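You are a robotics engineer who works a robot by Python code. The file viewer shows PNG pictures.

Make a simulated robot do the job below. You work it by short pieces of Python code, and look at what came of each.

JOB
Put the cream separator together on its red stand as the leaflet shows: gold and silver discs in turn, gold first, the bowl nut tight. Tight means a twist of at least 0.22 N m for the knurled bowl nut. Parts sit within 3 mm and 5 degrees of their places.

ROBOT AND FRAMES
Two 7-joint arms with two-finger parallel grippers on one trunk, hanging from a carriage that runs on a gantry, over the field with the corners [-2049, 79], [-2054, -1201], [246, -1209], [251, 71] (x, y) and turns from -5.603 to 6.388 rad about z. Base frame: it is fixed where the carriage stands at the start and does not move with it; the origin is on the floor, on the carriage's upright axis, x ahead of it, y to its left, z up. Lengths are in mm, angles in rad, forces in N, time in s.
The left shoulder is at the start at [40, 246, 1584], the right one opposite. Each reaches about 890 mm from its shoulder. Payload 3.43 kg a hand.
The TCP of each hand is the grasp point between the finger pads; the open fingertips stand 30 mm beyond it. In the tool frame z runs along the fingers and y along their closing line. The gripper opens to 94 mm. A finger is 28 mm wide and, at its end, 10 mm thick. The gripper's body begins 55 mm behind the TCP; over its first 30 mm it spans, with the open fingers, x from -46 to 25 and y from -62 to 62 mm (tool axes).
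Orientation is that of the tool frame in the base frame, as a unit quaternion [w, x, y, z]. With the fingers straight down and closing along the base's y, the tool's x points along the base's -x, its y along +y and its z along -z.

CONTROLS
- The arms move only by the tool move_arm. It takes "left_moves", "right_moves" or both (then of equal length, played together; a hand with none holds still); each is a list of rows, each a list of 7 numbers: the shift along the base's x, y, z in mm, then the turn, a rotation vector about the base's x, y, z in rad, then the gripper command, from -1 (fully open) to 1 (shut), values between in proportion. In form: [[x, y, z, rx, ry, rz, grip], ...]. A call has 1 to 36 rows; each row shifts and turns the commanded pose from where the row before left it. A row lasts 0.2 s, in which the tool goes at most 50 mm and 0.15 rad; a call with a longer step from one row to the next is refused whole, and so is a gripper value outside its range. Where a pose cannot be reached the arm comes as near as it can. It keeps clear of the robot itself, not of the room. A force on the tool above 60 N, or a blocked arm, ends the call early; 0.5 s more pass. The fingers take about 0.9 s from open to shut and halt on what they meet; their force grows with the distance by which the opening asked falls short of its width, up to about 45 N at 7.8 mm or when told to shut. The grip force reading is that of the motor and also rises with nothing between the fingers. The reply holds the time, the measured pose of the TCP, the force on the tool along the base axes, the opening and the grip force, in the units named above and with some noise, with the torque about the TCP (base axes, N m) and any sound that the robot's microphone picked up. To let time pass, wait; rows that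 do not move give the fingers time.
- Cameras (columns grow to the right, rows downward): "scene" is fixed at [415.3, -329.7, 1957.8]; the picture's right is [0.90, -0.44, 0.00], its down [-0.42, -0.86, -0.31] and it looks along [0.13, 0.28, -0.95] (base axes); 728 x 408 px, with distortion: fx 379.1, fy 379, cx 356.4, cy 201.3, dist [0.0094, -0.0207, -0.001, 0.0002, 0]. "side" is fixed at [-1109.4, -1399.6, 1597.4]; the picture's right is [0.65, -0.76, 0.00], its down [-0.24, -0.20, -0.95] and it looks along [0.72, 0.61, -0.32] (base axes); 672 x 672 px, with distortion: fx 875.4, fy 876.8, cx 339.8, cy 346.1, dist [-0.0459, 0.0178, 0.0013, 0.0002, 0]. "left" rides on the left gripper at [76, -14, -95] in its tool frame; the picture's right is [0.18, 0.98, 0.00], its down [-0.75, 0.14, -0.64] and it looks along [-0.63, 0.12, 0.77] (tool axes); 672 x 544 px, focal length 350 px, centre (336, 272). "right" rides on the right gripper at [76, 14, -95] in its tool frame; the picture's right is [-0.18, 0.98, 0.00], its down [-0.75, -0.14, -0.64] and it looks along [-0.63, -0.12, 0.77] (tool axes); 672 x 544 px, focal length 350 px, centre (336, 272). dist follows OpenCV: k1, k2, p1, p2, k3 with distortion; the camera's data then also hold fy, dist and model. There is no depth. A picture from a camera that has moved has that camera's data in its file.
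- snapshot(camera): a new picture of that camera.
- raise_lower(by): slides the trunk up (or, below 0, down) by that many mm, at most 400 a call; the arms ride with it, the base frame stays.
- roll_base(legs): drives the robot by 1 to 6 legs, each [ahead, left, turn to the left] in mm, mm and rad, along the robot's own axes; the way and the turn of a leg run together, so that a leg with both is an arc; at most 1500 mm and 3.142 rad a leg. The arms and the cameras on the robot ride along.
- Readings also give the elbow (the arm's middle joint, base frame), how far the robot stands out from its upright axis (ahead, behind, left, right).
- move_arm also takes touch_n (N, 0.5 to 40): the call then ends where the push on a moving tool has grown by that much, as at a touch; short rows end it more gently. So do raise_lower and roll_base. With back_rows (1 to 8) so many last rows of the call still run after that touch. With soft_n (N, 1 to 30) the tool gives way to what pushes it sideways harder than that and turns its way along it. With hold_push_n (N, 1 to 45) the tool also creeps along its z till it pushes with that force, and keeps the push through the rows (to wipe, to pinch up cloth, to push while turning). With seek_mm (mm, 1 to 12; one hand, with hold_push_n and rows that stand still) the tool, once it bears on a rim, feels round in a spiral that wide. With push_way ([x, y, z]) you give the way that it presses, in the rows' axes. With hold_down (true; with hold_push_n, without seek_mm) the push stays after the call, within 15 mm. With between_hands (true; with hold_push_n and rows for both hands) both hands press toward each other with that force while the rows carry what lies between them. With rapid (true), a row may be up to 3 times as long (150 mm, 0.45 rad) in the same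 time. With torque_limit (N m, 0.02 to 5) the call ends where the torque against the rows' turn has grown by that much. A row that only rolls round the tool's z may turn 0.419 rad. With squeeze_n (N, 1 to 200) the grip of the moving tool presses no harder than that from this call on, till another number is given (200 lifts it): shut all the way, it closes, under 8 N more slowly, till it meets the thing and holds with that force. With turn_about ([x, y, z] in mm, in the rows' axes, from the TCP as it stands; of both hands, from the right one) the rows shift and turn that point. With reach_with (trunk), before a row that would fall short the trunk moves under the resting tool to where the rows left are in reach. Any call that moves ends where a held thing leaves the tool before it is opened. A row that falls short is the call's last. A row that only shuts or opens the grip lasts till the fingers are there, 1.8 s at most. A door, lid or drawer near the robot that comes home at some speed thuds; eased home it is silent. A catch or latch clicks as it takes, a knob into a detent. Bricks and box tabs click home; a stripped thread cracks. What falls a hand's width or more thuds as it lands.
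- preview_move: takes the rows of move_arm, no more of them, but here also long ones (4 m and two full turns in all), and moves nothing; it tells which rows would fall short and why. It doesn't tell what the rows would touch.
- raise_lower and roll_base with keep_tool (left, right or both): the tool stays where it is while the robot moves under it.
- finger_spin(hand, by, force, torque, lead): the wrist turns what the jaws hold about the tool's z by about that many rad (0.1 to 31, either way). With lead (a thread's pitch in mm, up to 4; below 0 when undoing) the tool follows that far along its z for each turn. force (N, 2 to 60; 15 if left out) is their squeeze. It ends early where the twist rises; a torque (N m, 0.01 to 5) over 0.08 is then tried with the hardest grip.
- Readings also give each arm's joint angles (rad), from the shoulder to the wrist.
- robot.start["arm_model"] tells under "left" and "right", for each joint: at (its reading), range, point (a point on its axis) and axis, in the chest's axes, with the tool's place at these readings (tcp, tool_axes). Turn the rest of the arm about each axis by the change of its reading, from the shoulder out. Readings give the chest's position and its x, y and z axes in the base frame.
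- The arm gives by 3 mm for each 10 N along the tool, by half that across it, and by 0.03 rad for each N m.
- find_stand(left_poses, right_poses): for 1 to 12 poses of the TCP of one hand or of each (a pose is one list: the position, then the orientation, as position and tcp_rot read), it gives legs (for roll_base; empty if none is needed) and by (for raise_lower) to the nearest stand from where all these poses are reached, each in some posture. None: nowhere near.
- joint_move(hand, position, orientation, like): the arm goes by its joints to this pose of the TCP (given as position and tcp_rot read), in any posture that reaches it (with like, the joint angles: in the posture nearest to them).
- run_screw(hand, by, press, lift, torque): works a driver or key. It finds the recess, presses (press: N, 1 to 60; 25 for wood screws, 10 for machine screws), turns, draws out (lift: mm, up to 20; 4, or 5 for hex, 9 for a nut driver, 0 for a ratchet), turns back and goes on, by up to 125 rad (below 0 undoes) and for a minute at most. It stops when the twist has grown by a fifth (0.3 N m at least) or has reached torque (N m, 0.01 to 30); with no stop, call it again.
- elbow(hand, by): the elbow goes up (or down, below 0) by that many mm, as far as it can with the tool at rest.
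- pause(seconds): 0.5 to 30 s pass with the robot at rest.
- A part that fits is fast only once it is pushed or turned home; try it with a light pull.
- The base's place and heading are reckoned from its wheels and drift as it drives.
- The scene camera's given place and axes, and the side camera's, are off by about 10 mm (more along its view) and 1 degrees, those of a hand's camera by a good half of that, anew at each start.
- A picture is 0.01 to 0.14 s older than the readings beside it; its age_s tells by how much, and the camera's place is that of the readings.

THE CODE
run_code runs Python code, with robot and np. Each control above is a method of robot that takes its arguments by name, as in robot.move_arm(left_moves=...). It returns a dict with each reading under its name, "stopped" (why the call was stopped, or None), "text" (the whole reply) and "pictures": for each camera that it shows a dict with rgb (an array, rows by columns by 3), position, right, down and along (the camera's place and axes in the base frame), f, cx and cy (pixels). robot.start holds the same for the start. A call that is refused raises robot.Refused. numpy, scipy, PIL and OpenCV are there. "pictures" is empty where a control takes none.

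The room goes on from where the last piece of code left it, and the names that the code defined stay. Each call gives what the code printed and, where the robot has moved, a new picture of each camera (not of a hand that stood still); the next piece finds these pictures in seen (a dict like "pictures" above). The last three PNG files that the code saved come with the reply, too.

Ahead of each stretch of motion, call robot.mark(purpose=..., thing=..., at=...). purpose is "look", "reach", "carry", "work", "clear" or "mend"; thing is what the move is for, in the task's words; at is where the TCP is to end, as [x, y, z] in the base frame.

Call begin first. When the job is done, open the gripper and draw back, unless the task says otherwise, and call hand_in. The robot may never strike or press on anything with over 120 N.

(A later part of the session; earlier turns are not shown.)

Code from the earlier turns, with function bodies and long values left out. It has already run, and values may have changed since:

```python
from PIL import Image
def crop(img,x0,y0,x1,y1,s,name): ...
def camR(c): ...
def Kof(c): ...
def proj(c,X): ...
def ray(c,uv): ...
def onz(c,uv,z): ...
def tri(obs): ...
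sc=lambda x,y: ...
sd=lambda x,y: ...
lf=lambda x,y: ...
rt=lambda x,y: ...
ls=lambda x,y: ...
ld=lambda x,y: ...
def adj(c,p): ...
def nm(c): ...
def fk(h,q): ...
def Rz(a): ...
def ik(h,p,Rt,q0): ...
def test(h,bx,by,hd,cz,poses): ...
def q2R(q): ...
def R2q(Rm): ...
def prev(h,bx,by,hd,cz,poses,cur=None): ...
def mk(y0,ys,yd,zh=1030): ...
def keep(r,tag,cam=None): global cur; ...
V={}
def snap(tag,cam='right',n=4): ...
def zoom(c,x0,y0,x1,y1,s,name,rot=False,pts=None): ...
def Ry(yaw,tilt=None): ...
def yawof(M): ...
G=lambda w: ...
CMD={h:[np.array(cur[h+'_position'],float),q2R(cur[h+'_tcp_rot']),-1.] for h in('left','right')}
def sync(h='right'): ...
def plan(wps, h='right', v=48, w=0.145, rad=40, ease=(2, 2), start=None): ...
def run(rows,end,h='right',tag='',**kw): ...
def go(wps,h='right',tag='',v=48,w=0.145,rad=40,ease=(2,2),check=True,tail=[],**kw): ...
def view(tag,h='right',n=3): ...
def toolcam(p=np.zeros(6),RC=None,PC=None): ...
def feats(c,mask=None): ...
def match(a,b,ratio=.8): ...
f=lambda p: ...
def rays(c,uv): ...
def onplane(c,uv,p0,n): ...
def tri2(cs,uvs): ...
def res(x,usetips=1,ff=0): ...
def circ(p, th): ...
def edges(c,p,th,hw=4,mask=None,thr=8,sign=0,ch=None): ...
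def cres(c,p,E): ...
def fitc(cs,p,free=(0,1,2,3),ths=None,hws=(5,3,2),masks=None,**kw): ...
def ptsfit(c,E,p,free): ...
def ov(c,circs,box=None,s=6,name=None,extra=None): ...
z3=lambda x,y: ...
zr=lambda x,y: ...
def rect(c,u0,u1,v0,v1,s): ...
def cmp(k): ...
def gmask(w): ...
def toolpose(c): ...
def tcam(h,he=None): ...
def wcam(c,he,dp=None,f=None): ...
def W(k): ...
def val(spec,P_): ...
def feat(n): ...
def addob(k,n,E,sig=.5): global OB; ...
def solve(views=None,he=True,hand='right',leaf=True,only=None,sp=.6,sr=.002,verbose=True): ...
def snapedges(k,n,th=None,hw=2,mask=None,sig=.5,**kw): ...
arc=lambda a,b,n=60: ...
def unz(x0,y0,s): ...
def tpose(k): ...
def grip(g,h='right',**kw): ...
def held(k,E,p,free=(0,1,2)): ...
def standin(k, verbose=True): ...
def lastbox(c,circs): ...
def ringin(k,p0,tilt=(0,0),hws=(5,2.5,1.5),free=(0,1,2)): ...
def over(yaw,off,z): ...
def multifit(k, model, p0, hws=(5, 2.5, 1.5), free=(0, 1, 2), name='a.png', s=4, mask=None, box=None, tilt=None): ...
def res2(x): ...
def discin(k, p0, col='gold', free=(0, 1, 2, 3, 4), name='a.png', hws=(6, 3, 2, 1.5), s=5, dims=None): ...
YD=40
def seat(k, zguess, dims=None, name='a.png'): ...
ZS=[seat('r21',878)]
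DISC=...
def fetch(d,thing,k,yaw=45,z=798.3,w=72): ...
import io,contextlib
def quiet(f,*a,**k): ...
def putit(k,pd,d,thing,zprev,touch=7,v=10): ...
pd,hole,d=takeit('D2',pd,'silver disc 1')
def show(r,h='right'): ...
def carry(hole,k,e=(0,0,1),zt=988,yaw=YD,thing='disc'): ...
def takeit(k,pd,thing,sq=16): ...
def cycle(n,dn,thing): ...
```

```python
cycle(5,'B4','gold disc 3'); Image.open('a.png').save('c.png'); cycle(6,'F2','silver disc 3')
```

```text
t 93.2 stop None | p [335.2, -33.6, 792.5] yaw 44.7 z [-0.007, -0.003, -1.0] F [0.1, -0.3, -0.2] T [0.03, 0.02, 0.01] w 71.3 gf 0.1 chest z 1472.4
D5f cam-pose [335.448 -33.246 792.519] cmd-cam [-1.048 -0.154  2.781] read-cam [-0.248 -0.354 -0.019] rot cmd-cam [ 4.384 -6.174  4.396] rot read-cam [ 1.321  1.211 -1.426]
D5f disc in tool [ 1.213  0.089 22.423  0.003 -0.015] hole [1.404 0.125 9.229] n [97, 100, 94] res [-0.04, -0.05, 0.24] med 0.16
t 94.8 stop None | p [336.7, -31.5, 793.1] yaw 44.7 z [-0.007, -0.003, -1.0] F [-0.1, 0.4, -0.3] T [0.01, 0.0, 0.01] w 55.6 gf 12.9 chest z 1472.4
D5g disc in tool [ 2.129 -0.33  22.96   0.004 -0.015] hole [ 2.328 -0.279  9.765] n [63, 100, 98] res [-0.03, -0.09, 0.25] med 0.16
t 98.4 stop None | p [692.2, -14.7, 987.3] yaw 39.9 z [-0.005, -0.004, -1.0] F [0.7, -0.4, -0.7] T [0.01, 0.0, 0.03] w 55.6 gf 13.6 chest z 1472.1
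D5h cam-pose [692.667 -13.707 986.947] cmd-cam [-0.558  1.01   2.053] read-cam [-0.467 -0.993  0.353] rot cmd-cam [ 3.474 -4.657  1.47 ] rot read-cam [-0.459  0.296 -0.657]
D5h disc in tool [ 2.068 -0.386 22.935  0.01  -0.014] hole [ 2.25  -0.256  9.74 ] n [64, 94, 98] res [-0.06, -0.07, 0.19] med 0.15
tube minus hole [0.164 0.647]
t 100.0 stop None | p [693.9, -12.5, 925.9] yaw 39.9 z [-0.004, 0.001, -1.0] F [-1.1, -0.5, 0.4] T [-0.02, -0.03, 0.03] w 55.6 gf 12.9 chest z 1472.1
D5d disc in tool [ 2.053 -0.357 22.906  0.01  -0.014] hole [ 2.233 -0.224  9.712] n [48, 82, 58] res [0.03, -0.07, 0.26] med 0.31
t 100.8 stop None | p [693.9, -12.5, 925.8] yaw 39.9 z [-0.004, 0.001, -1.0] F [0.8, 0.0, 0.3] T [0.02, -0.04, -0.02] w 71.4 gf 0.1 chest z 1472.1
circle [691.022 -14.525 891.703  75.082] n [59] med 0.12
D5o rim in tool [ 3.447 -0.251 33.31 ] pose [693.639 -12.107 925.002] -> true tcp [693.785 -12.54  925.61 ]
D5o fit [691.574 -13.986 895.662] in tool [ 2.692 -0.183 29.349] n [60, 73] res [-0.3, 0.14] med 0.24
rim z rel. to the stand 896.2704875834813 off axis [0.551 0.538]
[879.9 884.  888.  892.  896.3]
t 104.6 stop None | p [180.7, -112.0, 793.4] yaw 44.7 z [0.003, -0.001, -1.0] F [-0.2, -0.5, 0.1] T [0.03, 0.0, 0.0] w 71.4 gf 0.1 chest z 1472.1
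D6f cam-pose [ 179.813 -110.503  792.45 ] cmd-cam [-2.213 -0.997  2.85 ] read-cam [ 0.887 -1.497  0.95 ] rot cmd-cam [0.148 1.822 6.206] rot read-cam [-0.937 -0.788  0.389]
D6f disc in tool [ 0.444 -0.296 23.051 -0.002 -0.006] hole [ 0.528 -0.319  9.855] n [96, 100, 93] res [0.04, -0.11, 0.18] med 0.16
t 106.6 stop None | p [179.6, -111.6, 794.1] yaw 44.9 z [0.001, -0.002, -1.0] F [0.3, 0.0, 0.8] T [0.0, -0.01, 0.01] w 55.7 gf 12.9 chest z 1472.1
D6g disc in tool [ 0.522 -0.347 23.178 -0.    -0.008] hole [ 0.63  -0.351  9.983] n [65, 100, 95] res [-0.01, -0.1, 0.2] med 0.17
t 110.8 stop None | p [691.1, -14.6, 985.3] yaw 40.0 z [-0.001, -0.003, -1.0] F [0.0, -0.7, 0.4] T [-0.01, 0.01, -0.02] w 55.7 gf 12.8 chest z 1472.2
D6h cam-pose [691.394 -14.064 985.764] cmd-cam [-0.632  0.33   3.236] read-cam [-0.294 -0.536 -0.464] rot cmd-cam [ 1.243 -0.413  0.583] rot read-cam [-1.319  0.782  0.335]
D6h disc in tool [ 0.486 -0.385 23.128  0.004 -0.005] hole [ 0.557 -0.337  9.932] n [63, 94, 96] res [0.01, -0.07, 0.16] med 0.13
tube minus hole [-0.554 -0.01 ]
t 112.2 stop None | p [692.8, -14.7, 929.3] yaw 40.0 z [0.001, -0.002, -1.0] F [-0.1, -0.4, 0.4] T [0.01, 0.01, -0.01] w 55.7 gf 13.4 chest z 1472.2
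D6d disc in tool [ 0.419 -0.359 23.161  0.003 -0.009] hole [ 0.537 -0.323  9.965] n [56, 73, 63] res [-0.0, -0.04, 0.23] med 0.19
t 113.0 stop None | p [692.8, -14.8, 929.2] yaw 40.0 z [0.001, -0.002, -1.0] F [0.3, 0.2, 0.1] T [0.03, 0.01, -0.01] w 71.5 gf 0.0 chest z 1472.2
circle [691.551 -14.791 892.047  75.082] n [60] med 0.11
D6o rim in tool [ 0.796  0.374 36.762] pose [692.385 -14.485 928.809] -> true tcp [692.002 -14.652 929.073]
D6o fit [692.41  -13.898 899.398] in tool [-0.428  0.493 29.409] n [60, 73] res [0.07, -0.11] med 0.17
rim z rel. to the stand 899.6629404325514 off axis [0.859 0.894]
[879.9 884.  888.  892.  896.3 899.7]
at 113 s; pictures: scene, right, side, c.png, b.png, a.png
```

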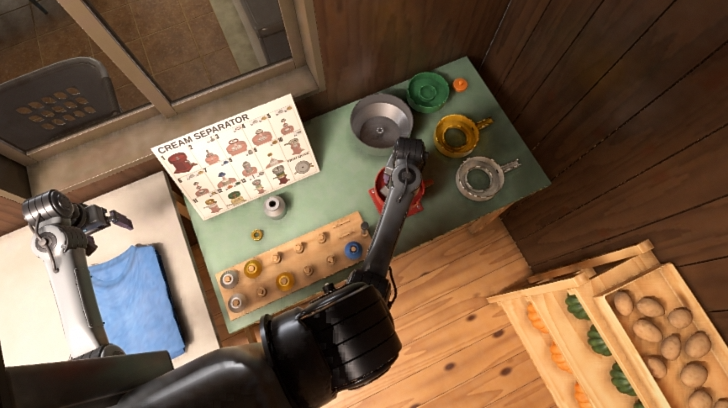

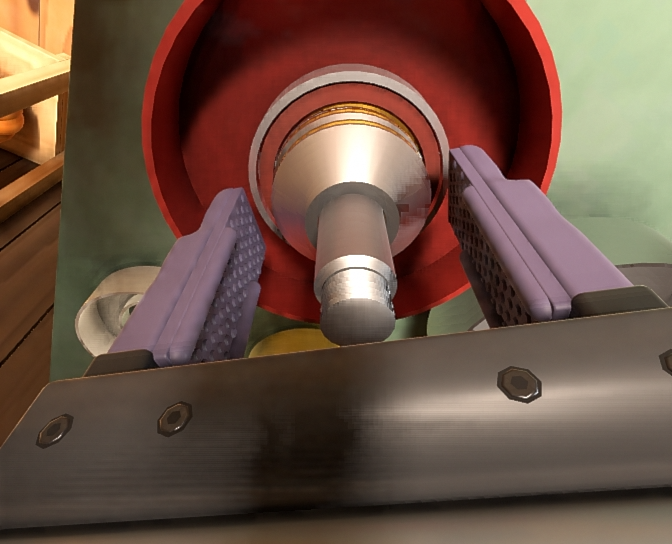

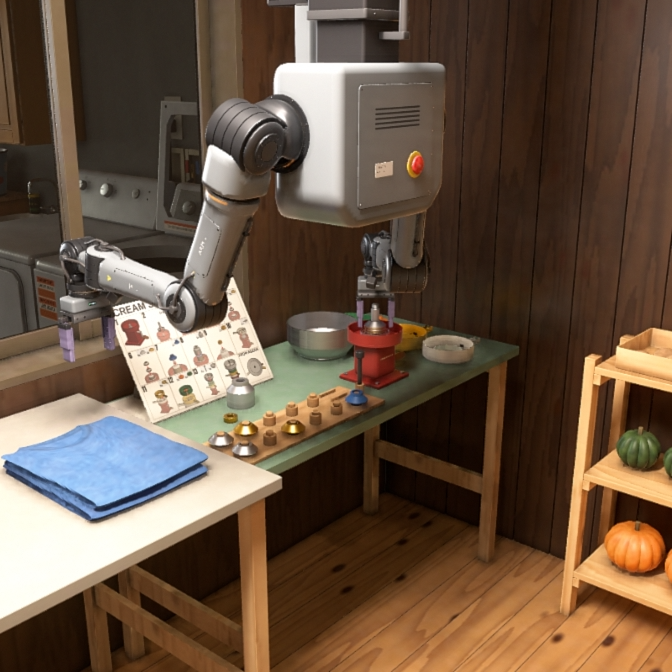

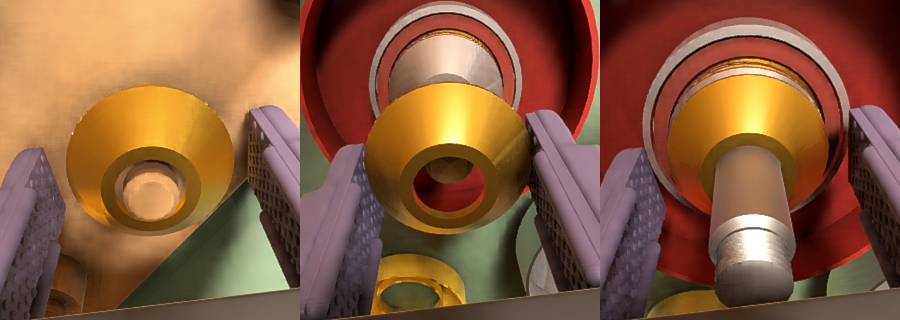

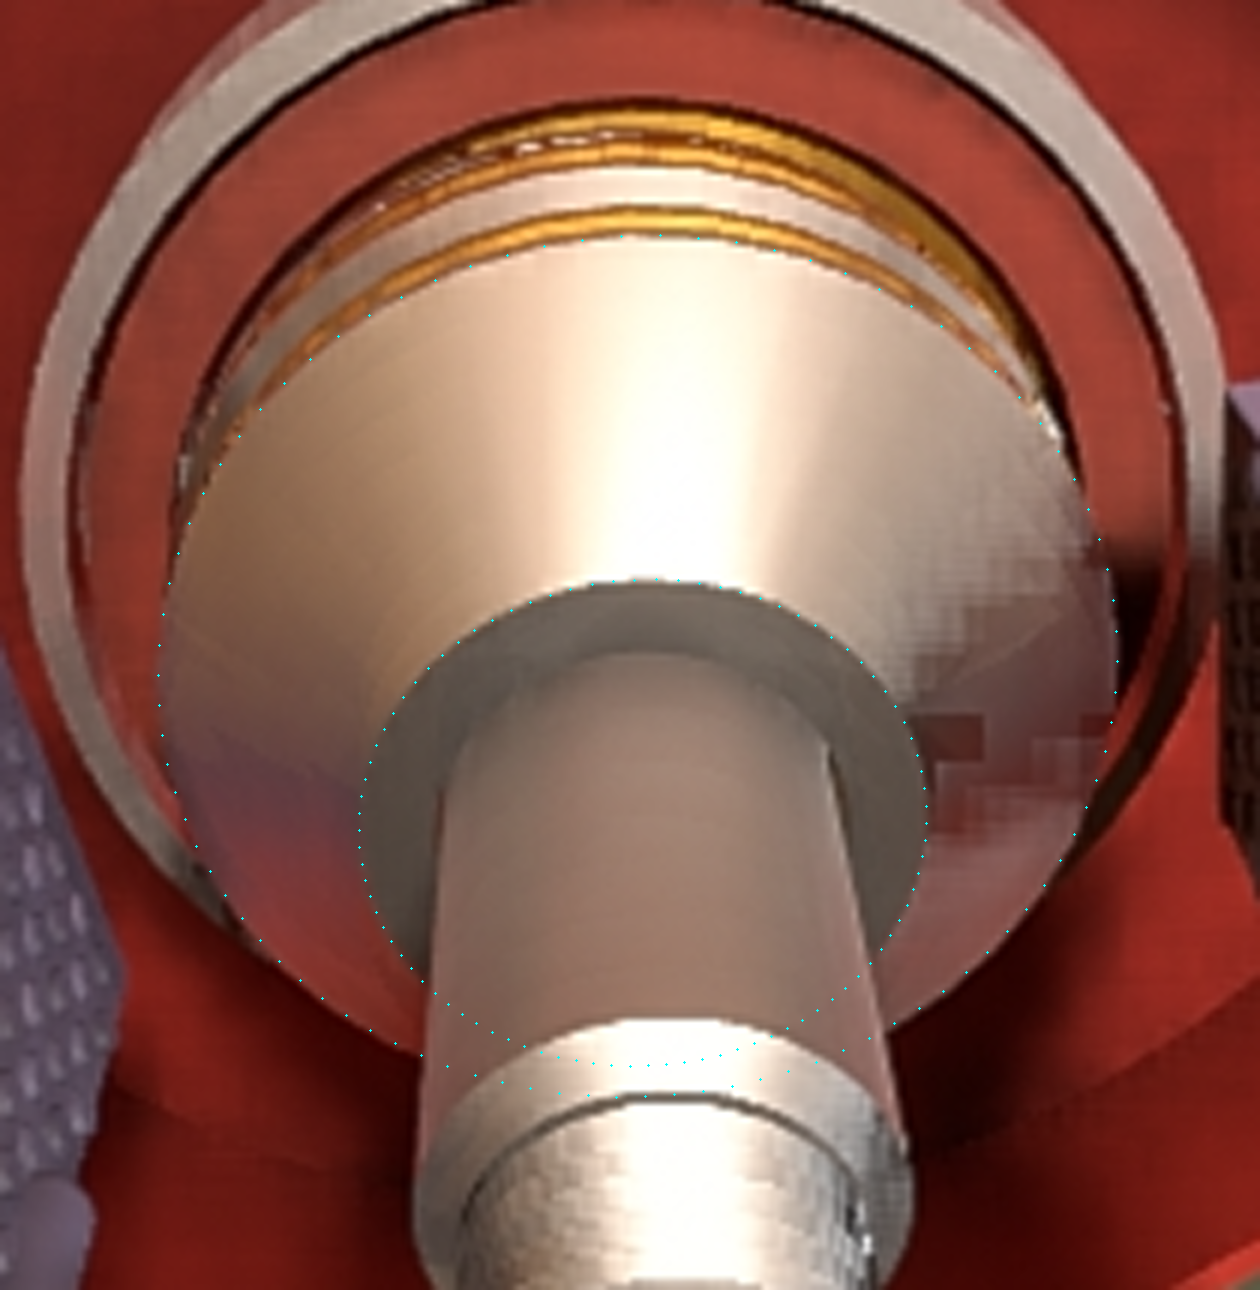

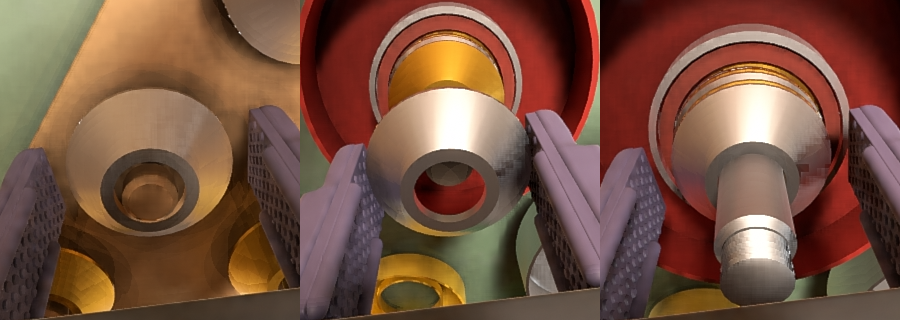

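```python
DISC.update(F1=(100.8,-111.0),B1=(100.5,-32.8),B2=(178.5,-33))
cycle(7,'F3','gold disc 4'); Image.open('a.png').save('c.png'); cycle(8,'B1','silver disc 4')
```

```text
t 116.6 stop None | p [257.9, -111.8, 792.6] yaw 44.7 z [-0.003, -0.003, -1.0] F [0.2, 0.8, 1.0] T [0.05, -0.05, 0.0] w 71.5 gf 0.1 chest z 1472.1
D7f cam-pose [ 257.511 -111.82   792.645] cmd-cam [-1.511  0.02   2.655] read-cam [ 0.389  0.02  -0.045] rot cmd-cam [ 2.792 -3.941  5.832] rot read-cam [-0.589 -1.009  0.019]
D7f disc in tool [ 0.96   0.566 23.535  0.001 -0.013] hole [ 1.127  0.585 10.34 ] n [99, 100, 100] res [-0.04, -0.1, 0.27] med 0.17
t 118.6 stop None | p [258.1, -112.0, 792.4] yaw 44.9 z [-0.004, 0.0, -1.0] F [0.4, 0.5, 0.5] T [0.0, 0.0, -0.01] w 56.0 gf 13.7 chest z 1472.1
D7g disc in tool [ 0.967 -0.322 23.381  0.    -0.012] hole [ 1.124 -0.319 10.186] n [64, 99, 98] res [-0.01, -0.14, 0.32] med 0.22
t 122.7 stop None | p [693.0, -13.8, 987.6] yaw 39.9 z [-0.002, -0.001, -1.0] F [0.6, 0.1, 0.1] T [-0.01, 0.02, -0.01] w 56.0 gf 13.4 chest z 1472.2
D7h cam-pose [692.705 -13.787 987.752] cmd-cam [-1.544  0.346  1.248] read-cam [ 0.295 -0.013 -0.152] rot cmd-cam [ 1.051 -2.004  2.302] rot read-cam [ 0.367 -0.125  0.174]
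D7h disc in tool [ 0.932 -0.359 23.301  0.006 -0.01 ] hole [ 1.062 -0.279 10.106] n [65, 95, 98] res [-0.02, -0.11, 0.16] med 0.16
tube minus hole [-1.027  0.29 ]
t 124.0 stop None | p [693.0, -14.0, 934.1] yaw 39.9 z [-0.002, -0.001, -1.0] F [-1.0, 1.8, 1.3] T [0.06, 0.02, -0.01] w 56.0 gf 13.7 chest z 1472.2
D7d disc in tool [ 1.42  -0.171 23.019 -0.006  0.006] hole [ 1.343 -0.255  9.823] n [49, 82, 61] res [0.21, -0.18, 0.11] med 0.25
t 124.8 stop None | p [693.0, -14.1, 934.3] yaw 39.9 z [-0.002, -0.001, -1.0] F [0.1, -0.2, 0.5] T [-0.05, 0.01, 0.0] w 71.6 gf 0.0 chest z 1472.2
circle [691.054 -15.088 892.118  75.082] n [60] med 0.13
D7o rim in tool [ 1.077 -0.3   41.009] pose [691.781 -14.113 933.125] -> true tcp [691.895 -13.983 933.318]
D7o fit [691.193 -14.959 903.343] in tool [ 0.917 -0.285 29.784] n [62, 72] res [0.09, -0.11] med 0.16
rim z rel. to the stand 903.5356140866049 off axis [0.138 0.13 ]
[879.9 884.  888.  892.  896.3 899.7 903.5]
t 129.1 stop None | p [102.5, -33.9, 792.6] yaw 44.7 z [-0.001, -0.003, -1.0] F [-0.4, -0.2, 0.9] T [0.03, 0.04, 0.02] w 71.6 gf 0.1 chest z 1469.9
D8f cam-pose [101.619 -33.76  793.533] cmd-cam [-1.119  0.96   1.767] read-cam [ 0.881 -0.14  -0.933] rot cmd-cam [3.173 0.458 5.311] rot read-cam [ 0.564  1.538 -0.507]
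D8f disc in tool [ 0.428  1.184 24.669 -0.001 -0.011] hole [ 0.574  1.171 11.473] n [100, 96, 94] res [0.01, -0.09, 0.23] med 0.20
t 130.8 stop None | p [103.4, -34.4, 795.8] yaw 44.6 z [-0.003, -0.003, -1.0] F [0.0, 0.9, -0.5] T [0.0, 0.01, -0.02] w 55.6 gf 13.4 chest z 1469.9
D8g disc in tool [ 0.045 -0.341 24.519 -0.003 -0.011] hole [ 0.196 -0.383 11.324] n [63, 98, 97] res [-0.07, -0.08, 0.25] med 0.19
t 135.4 stop None | p [691.1, -14.7, 986.2] yaw 40.0 z [-0.001, 0.002, -1.0] F [-0.7, 0.0, -0.7] T [-0.01, -0.03, -0.01] w 55.6 gf 13.0 chest z 1470.2
D8h cam-pose [691.427 -13.852 986.286] cmd-cam [-1.018 -0.137  2.714] read-cam [-0.327 -0.848 -0.086] rot cmd-cam [ 0.039  0.009 -0.283] rot read-cam [ 1.918  0.693 -0.532]
D8h disc in tool [ 0.017 -0.393 24.485 -0.    -0.009] hole [ 0.135 -0.394 11.289] n [65, 96, 97] res [0.0, -0.08, 0.14] med 0.14
tube minus hole [-0.24   0.009]
t 136.6 stop None | p [692.0, -13.4, 938.5] yaw 40.0 z [0.001, 0.003, -1.0] F [-0.6, 0.3, 1.0] T [0.01, -0.02, 0.0] w 55.6 gf 13.2 chest z 1470.2
D8d disc in tool [-0.036 -0.365 24.458 -0.002 -0.012] hole [ 0.128 -0.387 11.263] n [59, 87, 68] res [0.01, -0.05, 0.15] med 0.20
t 137.4 stop None | p [691.2, -14.5, 937.0] yaw 40.0 z [-0.004, -0.006, -1.0] F [0.4, -1.1, 0.6] T [-0.02, -0.02, 0.03] w 71.7 gf 0.0 chest z 1470.1
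circle [691.159 -14.882 892.262  75.082] n [60] med 0.11
D8o rim in tool [ 0.268 -0.012 44.898] pose [691.499 -14.424 937.158] -> true tcp [691.508 -14.5   937.207]
D8o fit [691.612 -14.886 907.409] in tool [ 0.02  -0.347 29.751] n [60, 73] res [0.1, -0.12] med 0.15
rim z rel. to the stand 907.4578127538776 off axis [ 0.453 -0.003]
[879.9 884.  888.  892.  896.3 899.7 903.5 907.5]
at 137 s; pictures: scene, right, side, c.png, b.png, a.png
```

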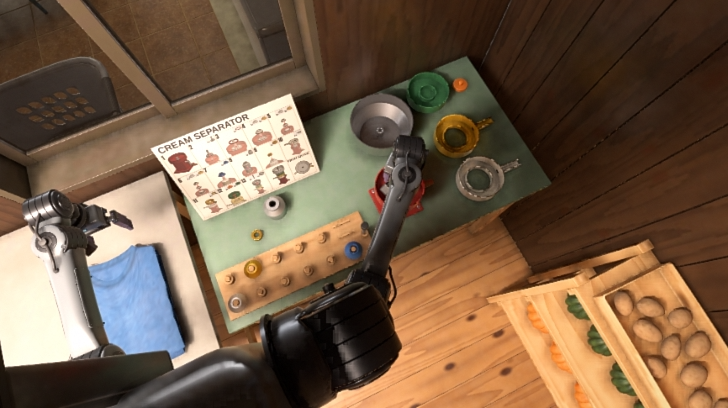

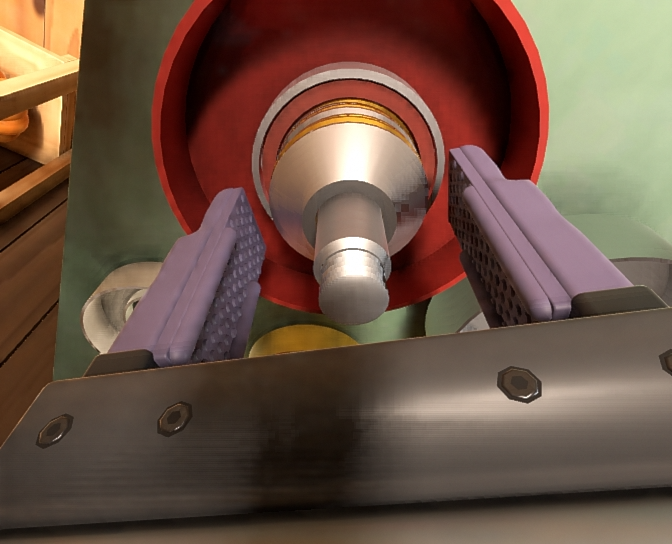

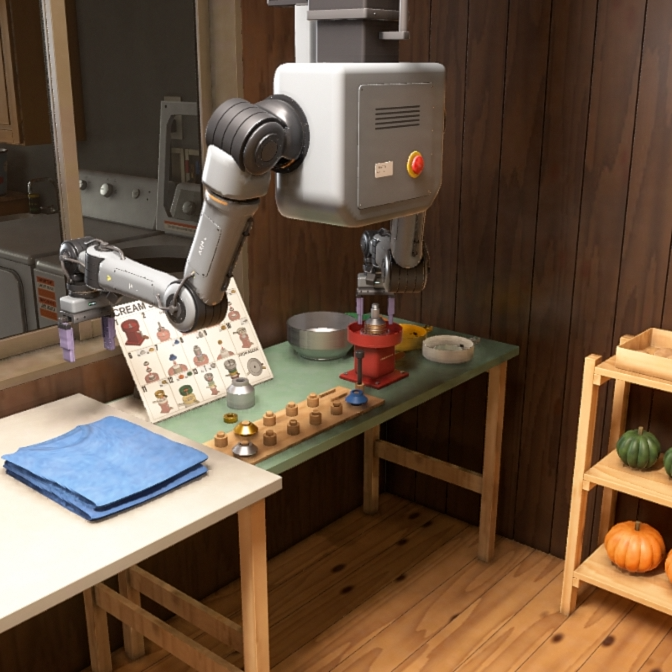

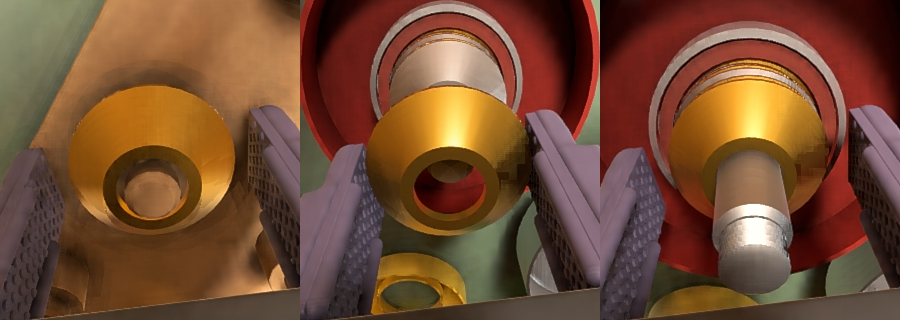

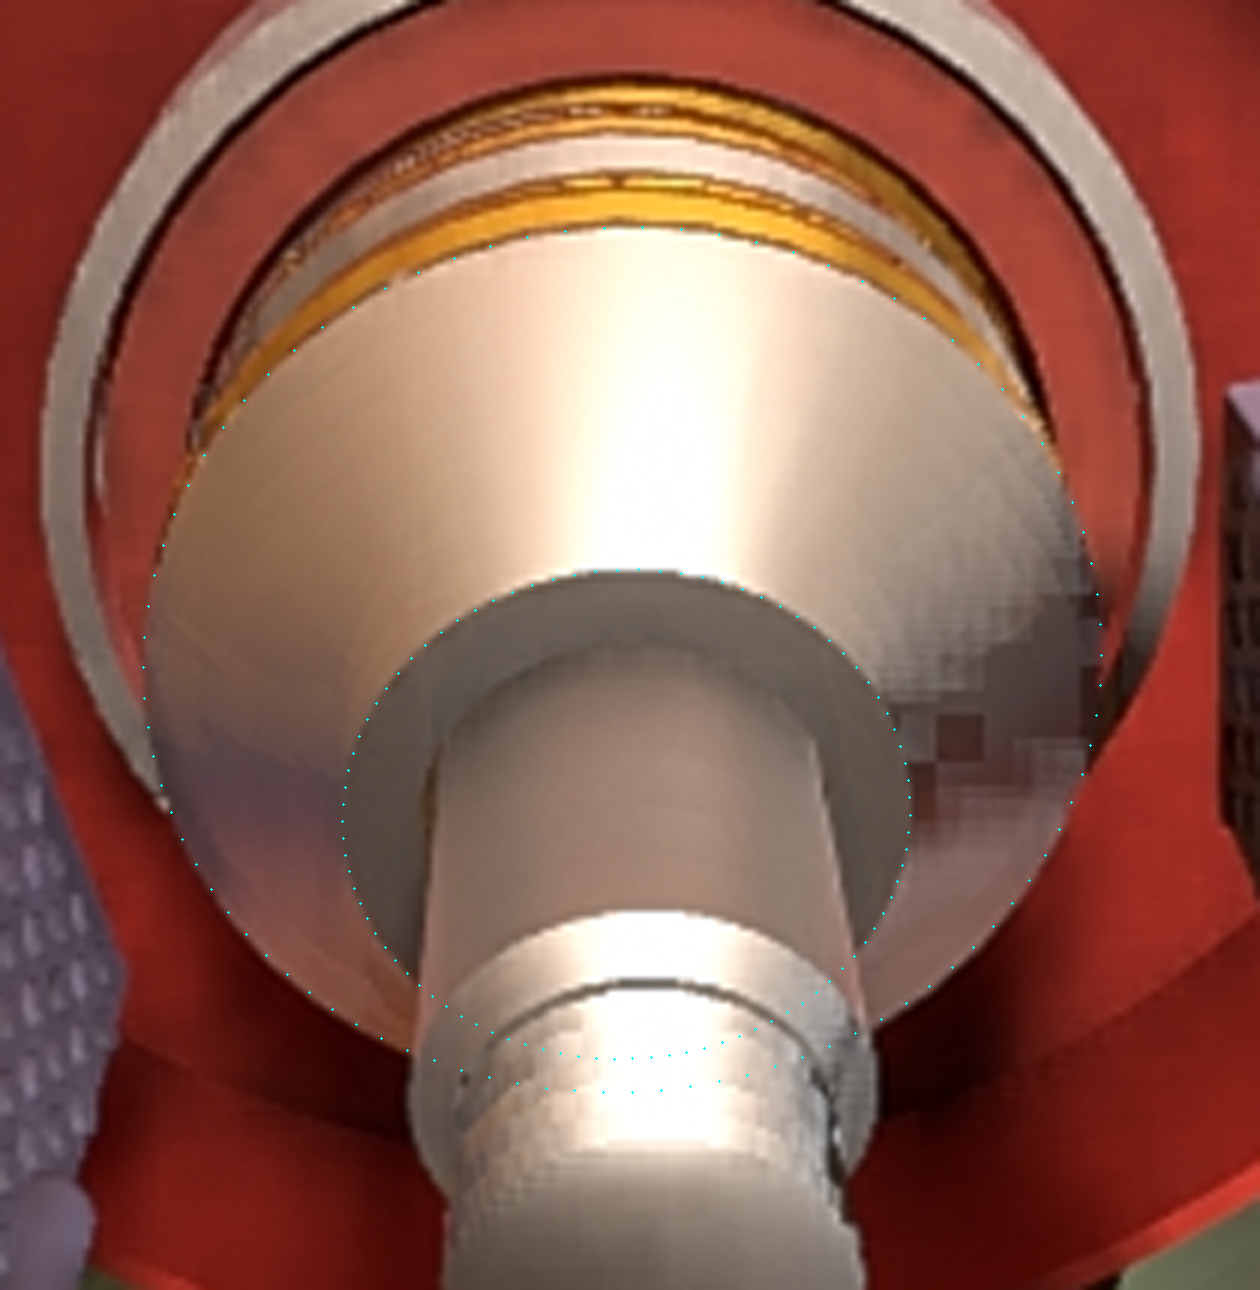

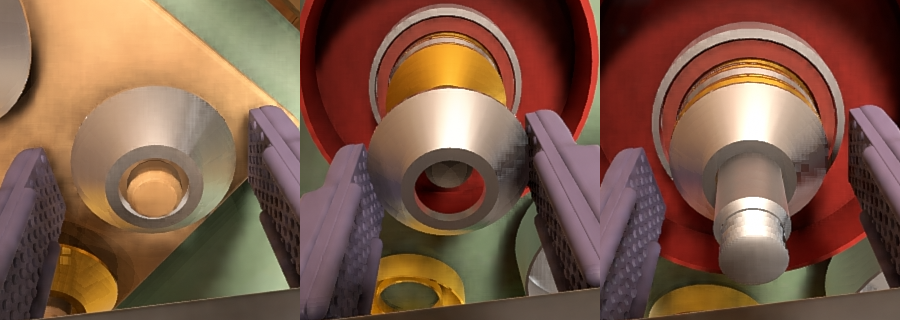

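```python
cycle(9,'B2','gold disc 5'); Image.open('a.png').save('c.png'); cycle(10,'F1','silver disc 5')
```

```text
t 141.2 stop None | p [180.3, -33.2, 793.0] yaw 44.8 z [-0.003, 0.001, -1.0] F [-0.5, -0.6, 0.6] T [-0.02, 0.02, 0.0] w 71.7 gf 0.0 chest z 1470.1
D9f cam-pose [179.923 -31.778 793.207] cmd-cam [-1.423 -1.222  2.093] read-cam [ 0.377 -1.422 -0.207] rot cmd-cam [-0.805 -2.164  3.927] rot read-cam [ 0.277  0.448 -0.04 ]
D9f disc in tool [ 1.866 -1.035 22.5    0.003 -0.008] hole [ 1.97  -0.994  9.305] n [95, 100, 90] res [0.02, -0.11, 0.27] med 0.20
t 142.9 stop None | p [180.3, -33.1, 792.9] yaw 44.7 z [-0.003, 0.001, -1.0] F [-0.4, 0.3, -0.3] T [-0.02, 0.04, 0.0] w 55.6 gf 13.0 chest z 1470.1
D9g disc in tool [ 1.943 -0.299 22.126  0.001 -0.007] hole [ 2.029 -0.284  8.93 ] n [62, 100, 81] res [0.13, -0.16, 0.22] med 0.21
t 147.2 stop None | p [692.9, -14.1, 985.6] yaw 39.8 z [0.001, -0.008, -1.0] F [-0.3, -0.3, 0.0] T [0.03, 0.0, -0.02] w 55.6 gf 12.9 chest z 1470.3
D9h cam-pose [692.527 -13.866 985.891] cmd-cam [-0.651  0.98   3.109] read-cam [ 0.373 -0.234 -0.291] rot cmd-cam [5.629 0.411 2.525] rot read-cam [-2.577 -0.447 -1.483]
D9h disc in tool [ 1.94  -0.334 22.006  0.006 -0.004] hole [ 1.994 -0.251  8.811] n [63, 98, 98] res [0.06, -0.17, 0.14] med 0.17
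tube minus hole [-0.223 -0.114]
t 148.5 stop None | p [693.1, -12.6, 941.7] yaw 39.8 z [0.001, -0.008, -1.0] F [0.6, -0.2, 0.5] T [0.0, -0.01, -0.01] w 55.6 gf 13.5 chest z 1470.3
D9d disc in tool [ 1.82  -0.337 22.12   0.006 -0.009] hole [ 1.935 -0.262  8.924] n [58, 81, 78] res [0.07, -0.12, 0.18] med 0.23
t 149.4 stop None | p [692.9, -12.7, 941.6] yaw 39.8 z [0.001, -0.008, -1.0] F [-0.5, -0.3, -0.2] T [0.0, 0.0, -0.01] w 71.7 gf 0.0 chest z 1470.3
circle [691.153 -14.747 892.665  75.082] n [62] med 0.12
D9o rim in tool [ 2.577 -0.181 48.683] pose [693.026 -12.666 941.335] -> true tcp [693.041 -12.876 940.982]
D9o fit [691.82  -14.31  912.017] in tool [ 1.862 -0.36  29.328] n [63, 68] res [-0.19, 0.1] med 0.20
rim z rel. to the stand 911.6635580718604 off axis [0.667 0.437]
[879.9 884.  888.  892.  896.3 899.7 903.5 907.5 911.7]
t 153.6 stop None | p [103.2, -111.4, 792.4] yaw 44.6 z [-0.004, -0.002, -1.0] F [0.3, 0.6, -0.3] T [0.03, -0.01, -0.02] w 71.7 gf 0.0 chest z 1472.4
D10f cam-pose [ 103.011 -110.191  792.103] cmd-cam [-2.211 -0.809  3.197] read-cam [ 0.189 -1.209  0.297] rot cmd-cam [ 0.613 -2.688  6.595] rot read-cam [-0.917  1.011 -1.07 ]
D10f disc in tool [ 1.273  0.678 22.071  0.003 -0.009] hole [1.391 0.719 8.876] n [96, 100, 90] res [0.09, -0.1, 0.16] med 0.16
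t 155.2 stop None | p [101.9, -112.1, 792.8] yaw 44.6 z [-0.004, -0.002, -1.0] F [-0.1, -0.1, 0.1] T [0.0, 0.03, 0.01] w 55.8 gf 12.7 chest z 1472.4
D10g disc in tool [ 1.318 -0.343 22.759  0.006 -0.01 ] hole [ 1.456 -0.262  9.563] n [62, 98, 97] res [-0.0, -0.09, 0.2] med 0.17
t 159.8 stop None | p [692.2, -14.9, 987.3] yaw 40.1 z [-0.003, -0.003, -1.0] F [-0.3, -0.2, -0.1] T [0.0, -0.03, 0.01] w 55.8 gf 13.4 chest z 1472.3
D10h cam-pose [692.746 -13.579 986.578] cmd-cam [-1.294  0.307  2.422] read-cam [-0.546 -1.321  0.722] rot cmd-cam [ 4.149 -1.923 -1.862] rot read-cam [0.899 1.154 0.451]
D10h disc in tool [ 1.286 -0.377 22.675  0.01  -0.007] hole [ 1.382 -0.25   9.48 ] n [62, 97, 96] res [-0.05, -0.07, 0.13] med 0.13
tube minus hole [-1.322  0.028]
t 161.8 stop None | p [692.7, -14.4, 945.0] yaw 40.1 z [-0.003, -0.003, -1.0] F [0.1, -0.1, -0.2] T [-0.01, 0.04, -0.01] w 55.8 gf 13.7 chest z 1472.3
D10d disc in tool [ 1.266 -0.354 22.637  0.008 -0.009] hole [ 1.382 -0.255  9.441] n [55, 82, 57] res [0.06, -0.02, -0.07] med 0.18
t 162.8 stop None | p [692.8, -14.3, 945.1] yaw 40.1 z [-0.003, -0.003, -1.0] F [0.2, -0.6, -0.3] T [0.04, 0.01, -0.03] w 71.4 gf 0.1 chest z 1472.3
circle [690.652 -14.656 892.021  75.082] n [64] med 0.13
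D10o rim in tool [ 1.999 -0.396 52.733] pose [691.974 -12.848 944.746] -> true tcp [692.49  -13.15  945.036]
D10o fit [691.058 -13.99  915.039] in tool [ 1.336 -0.208 29.712] n [65, 70] res [0.04, -0.1] med 0.17
rim z rel. to the stand 915.329422076873 off axis [0.407 0.666]
[879.9 884.  888.  892.  896.3 899.7 903.5 907.5 911.7 915.3]
at 163 s; pictures: scene, right, side, c.png, b.png, a.png
```

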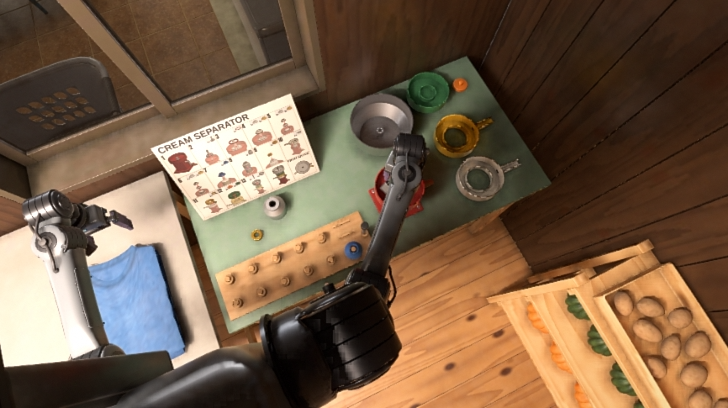

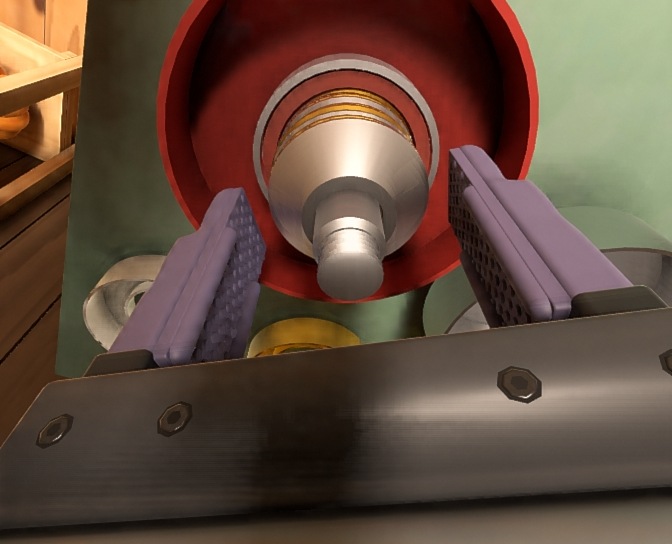

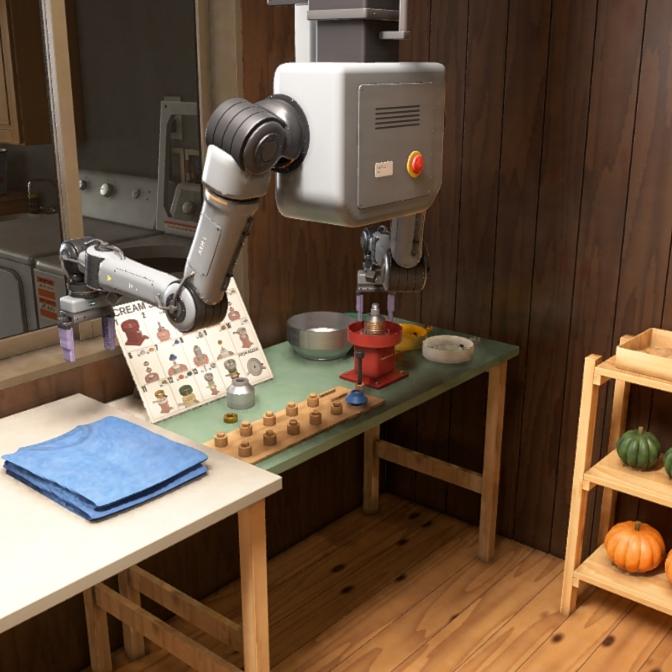

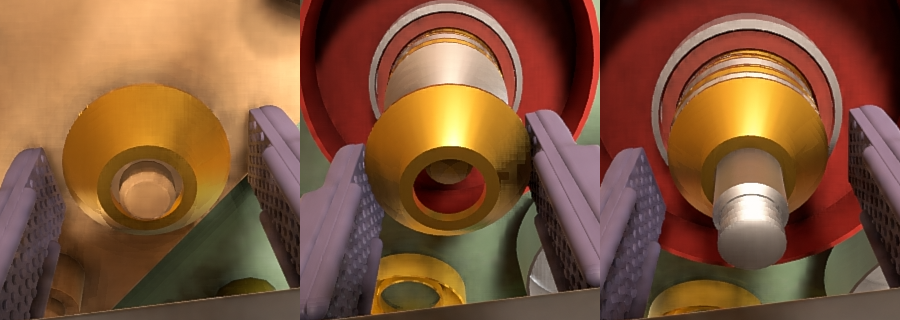

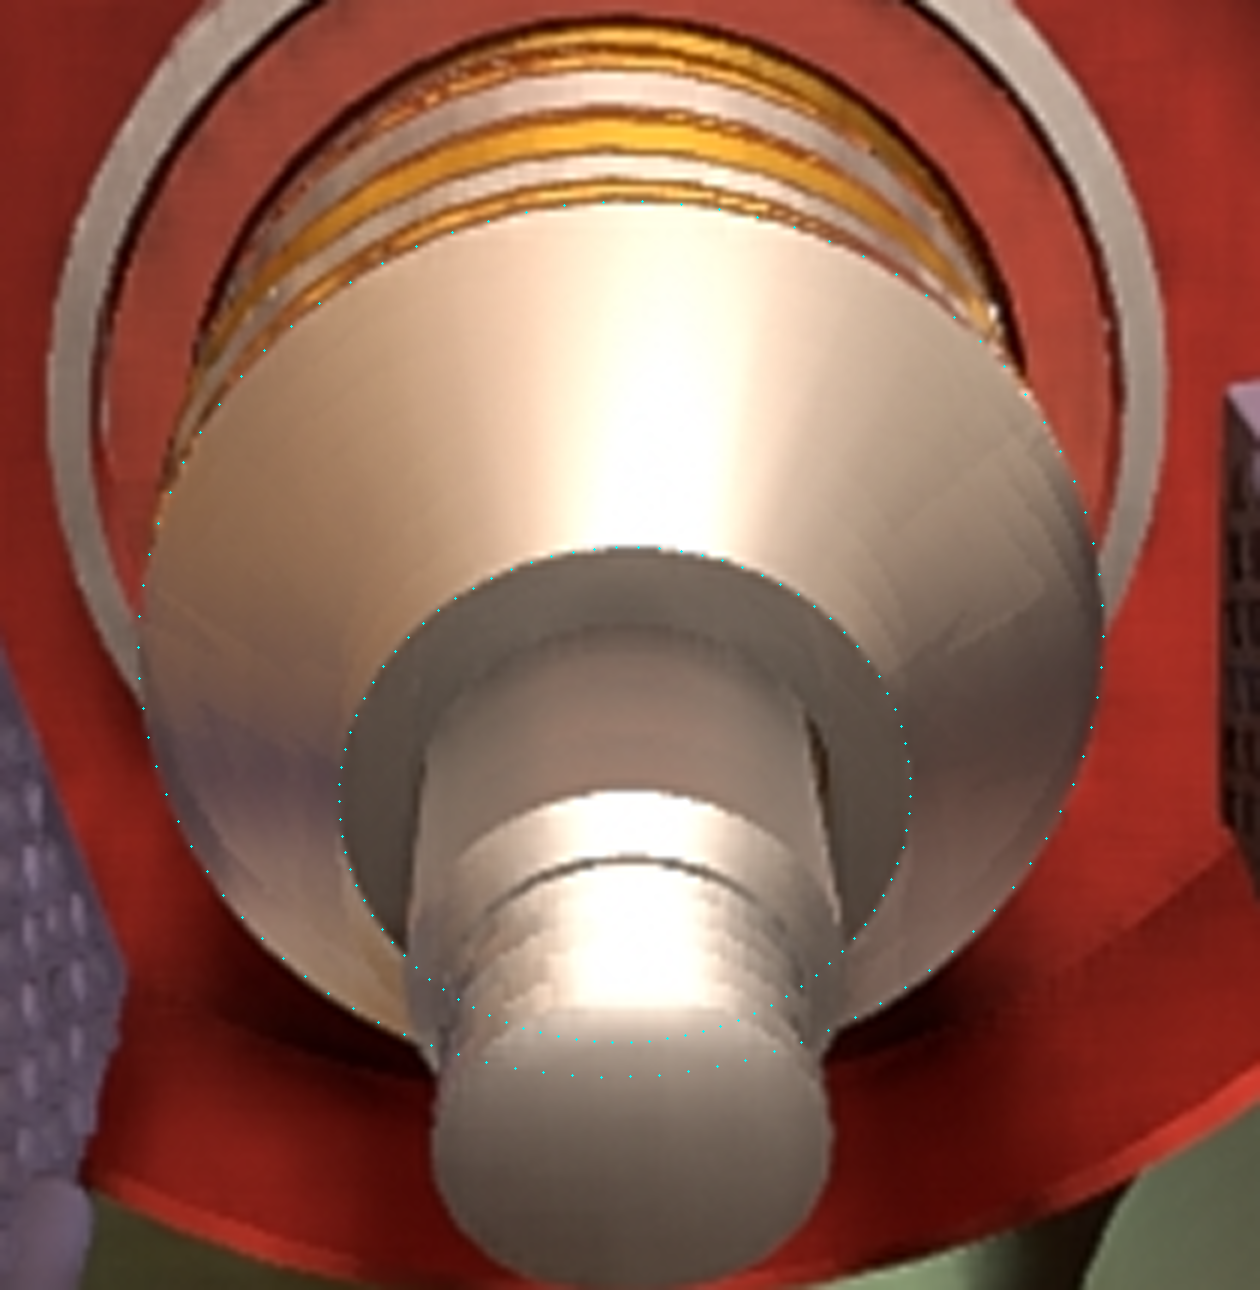

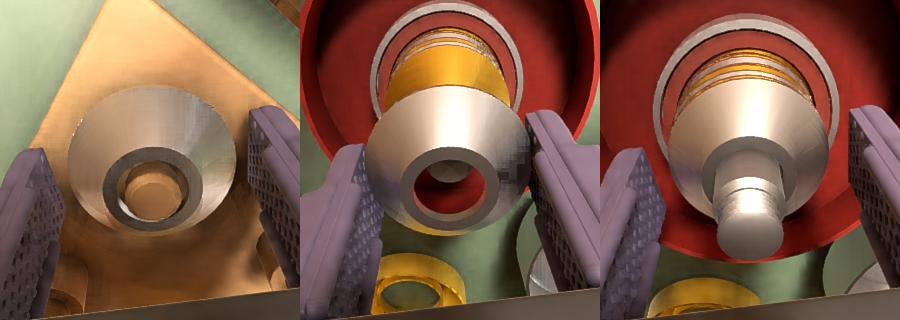

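```python
zoom(V['r16'],45,135,205,275,7,'a.png'); zoom(V['r8'],0,10,170,165,7,'b.png')
pl=[[545.8,-78.5,875,11],[545.8,-78.5,861,11]]
ov(W('r0'),pl,box=[480,0,600,60],s=10,name='c.png')
print(proj(W('r8'),[545.8,-78.5,875]),proj(W('r0'),[545.8,-78.5,875]))
```

```text
[[  5.919 111.273]] [[566.269  23.859]]
at 163 s; pictures: a.png, b.png, c.png
```

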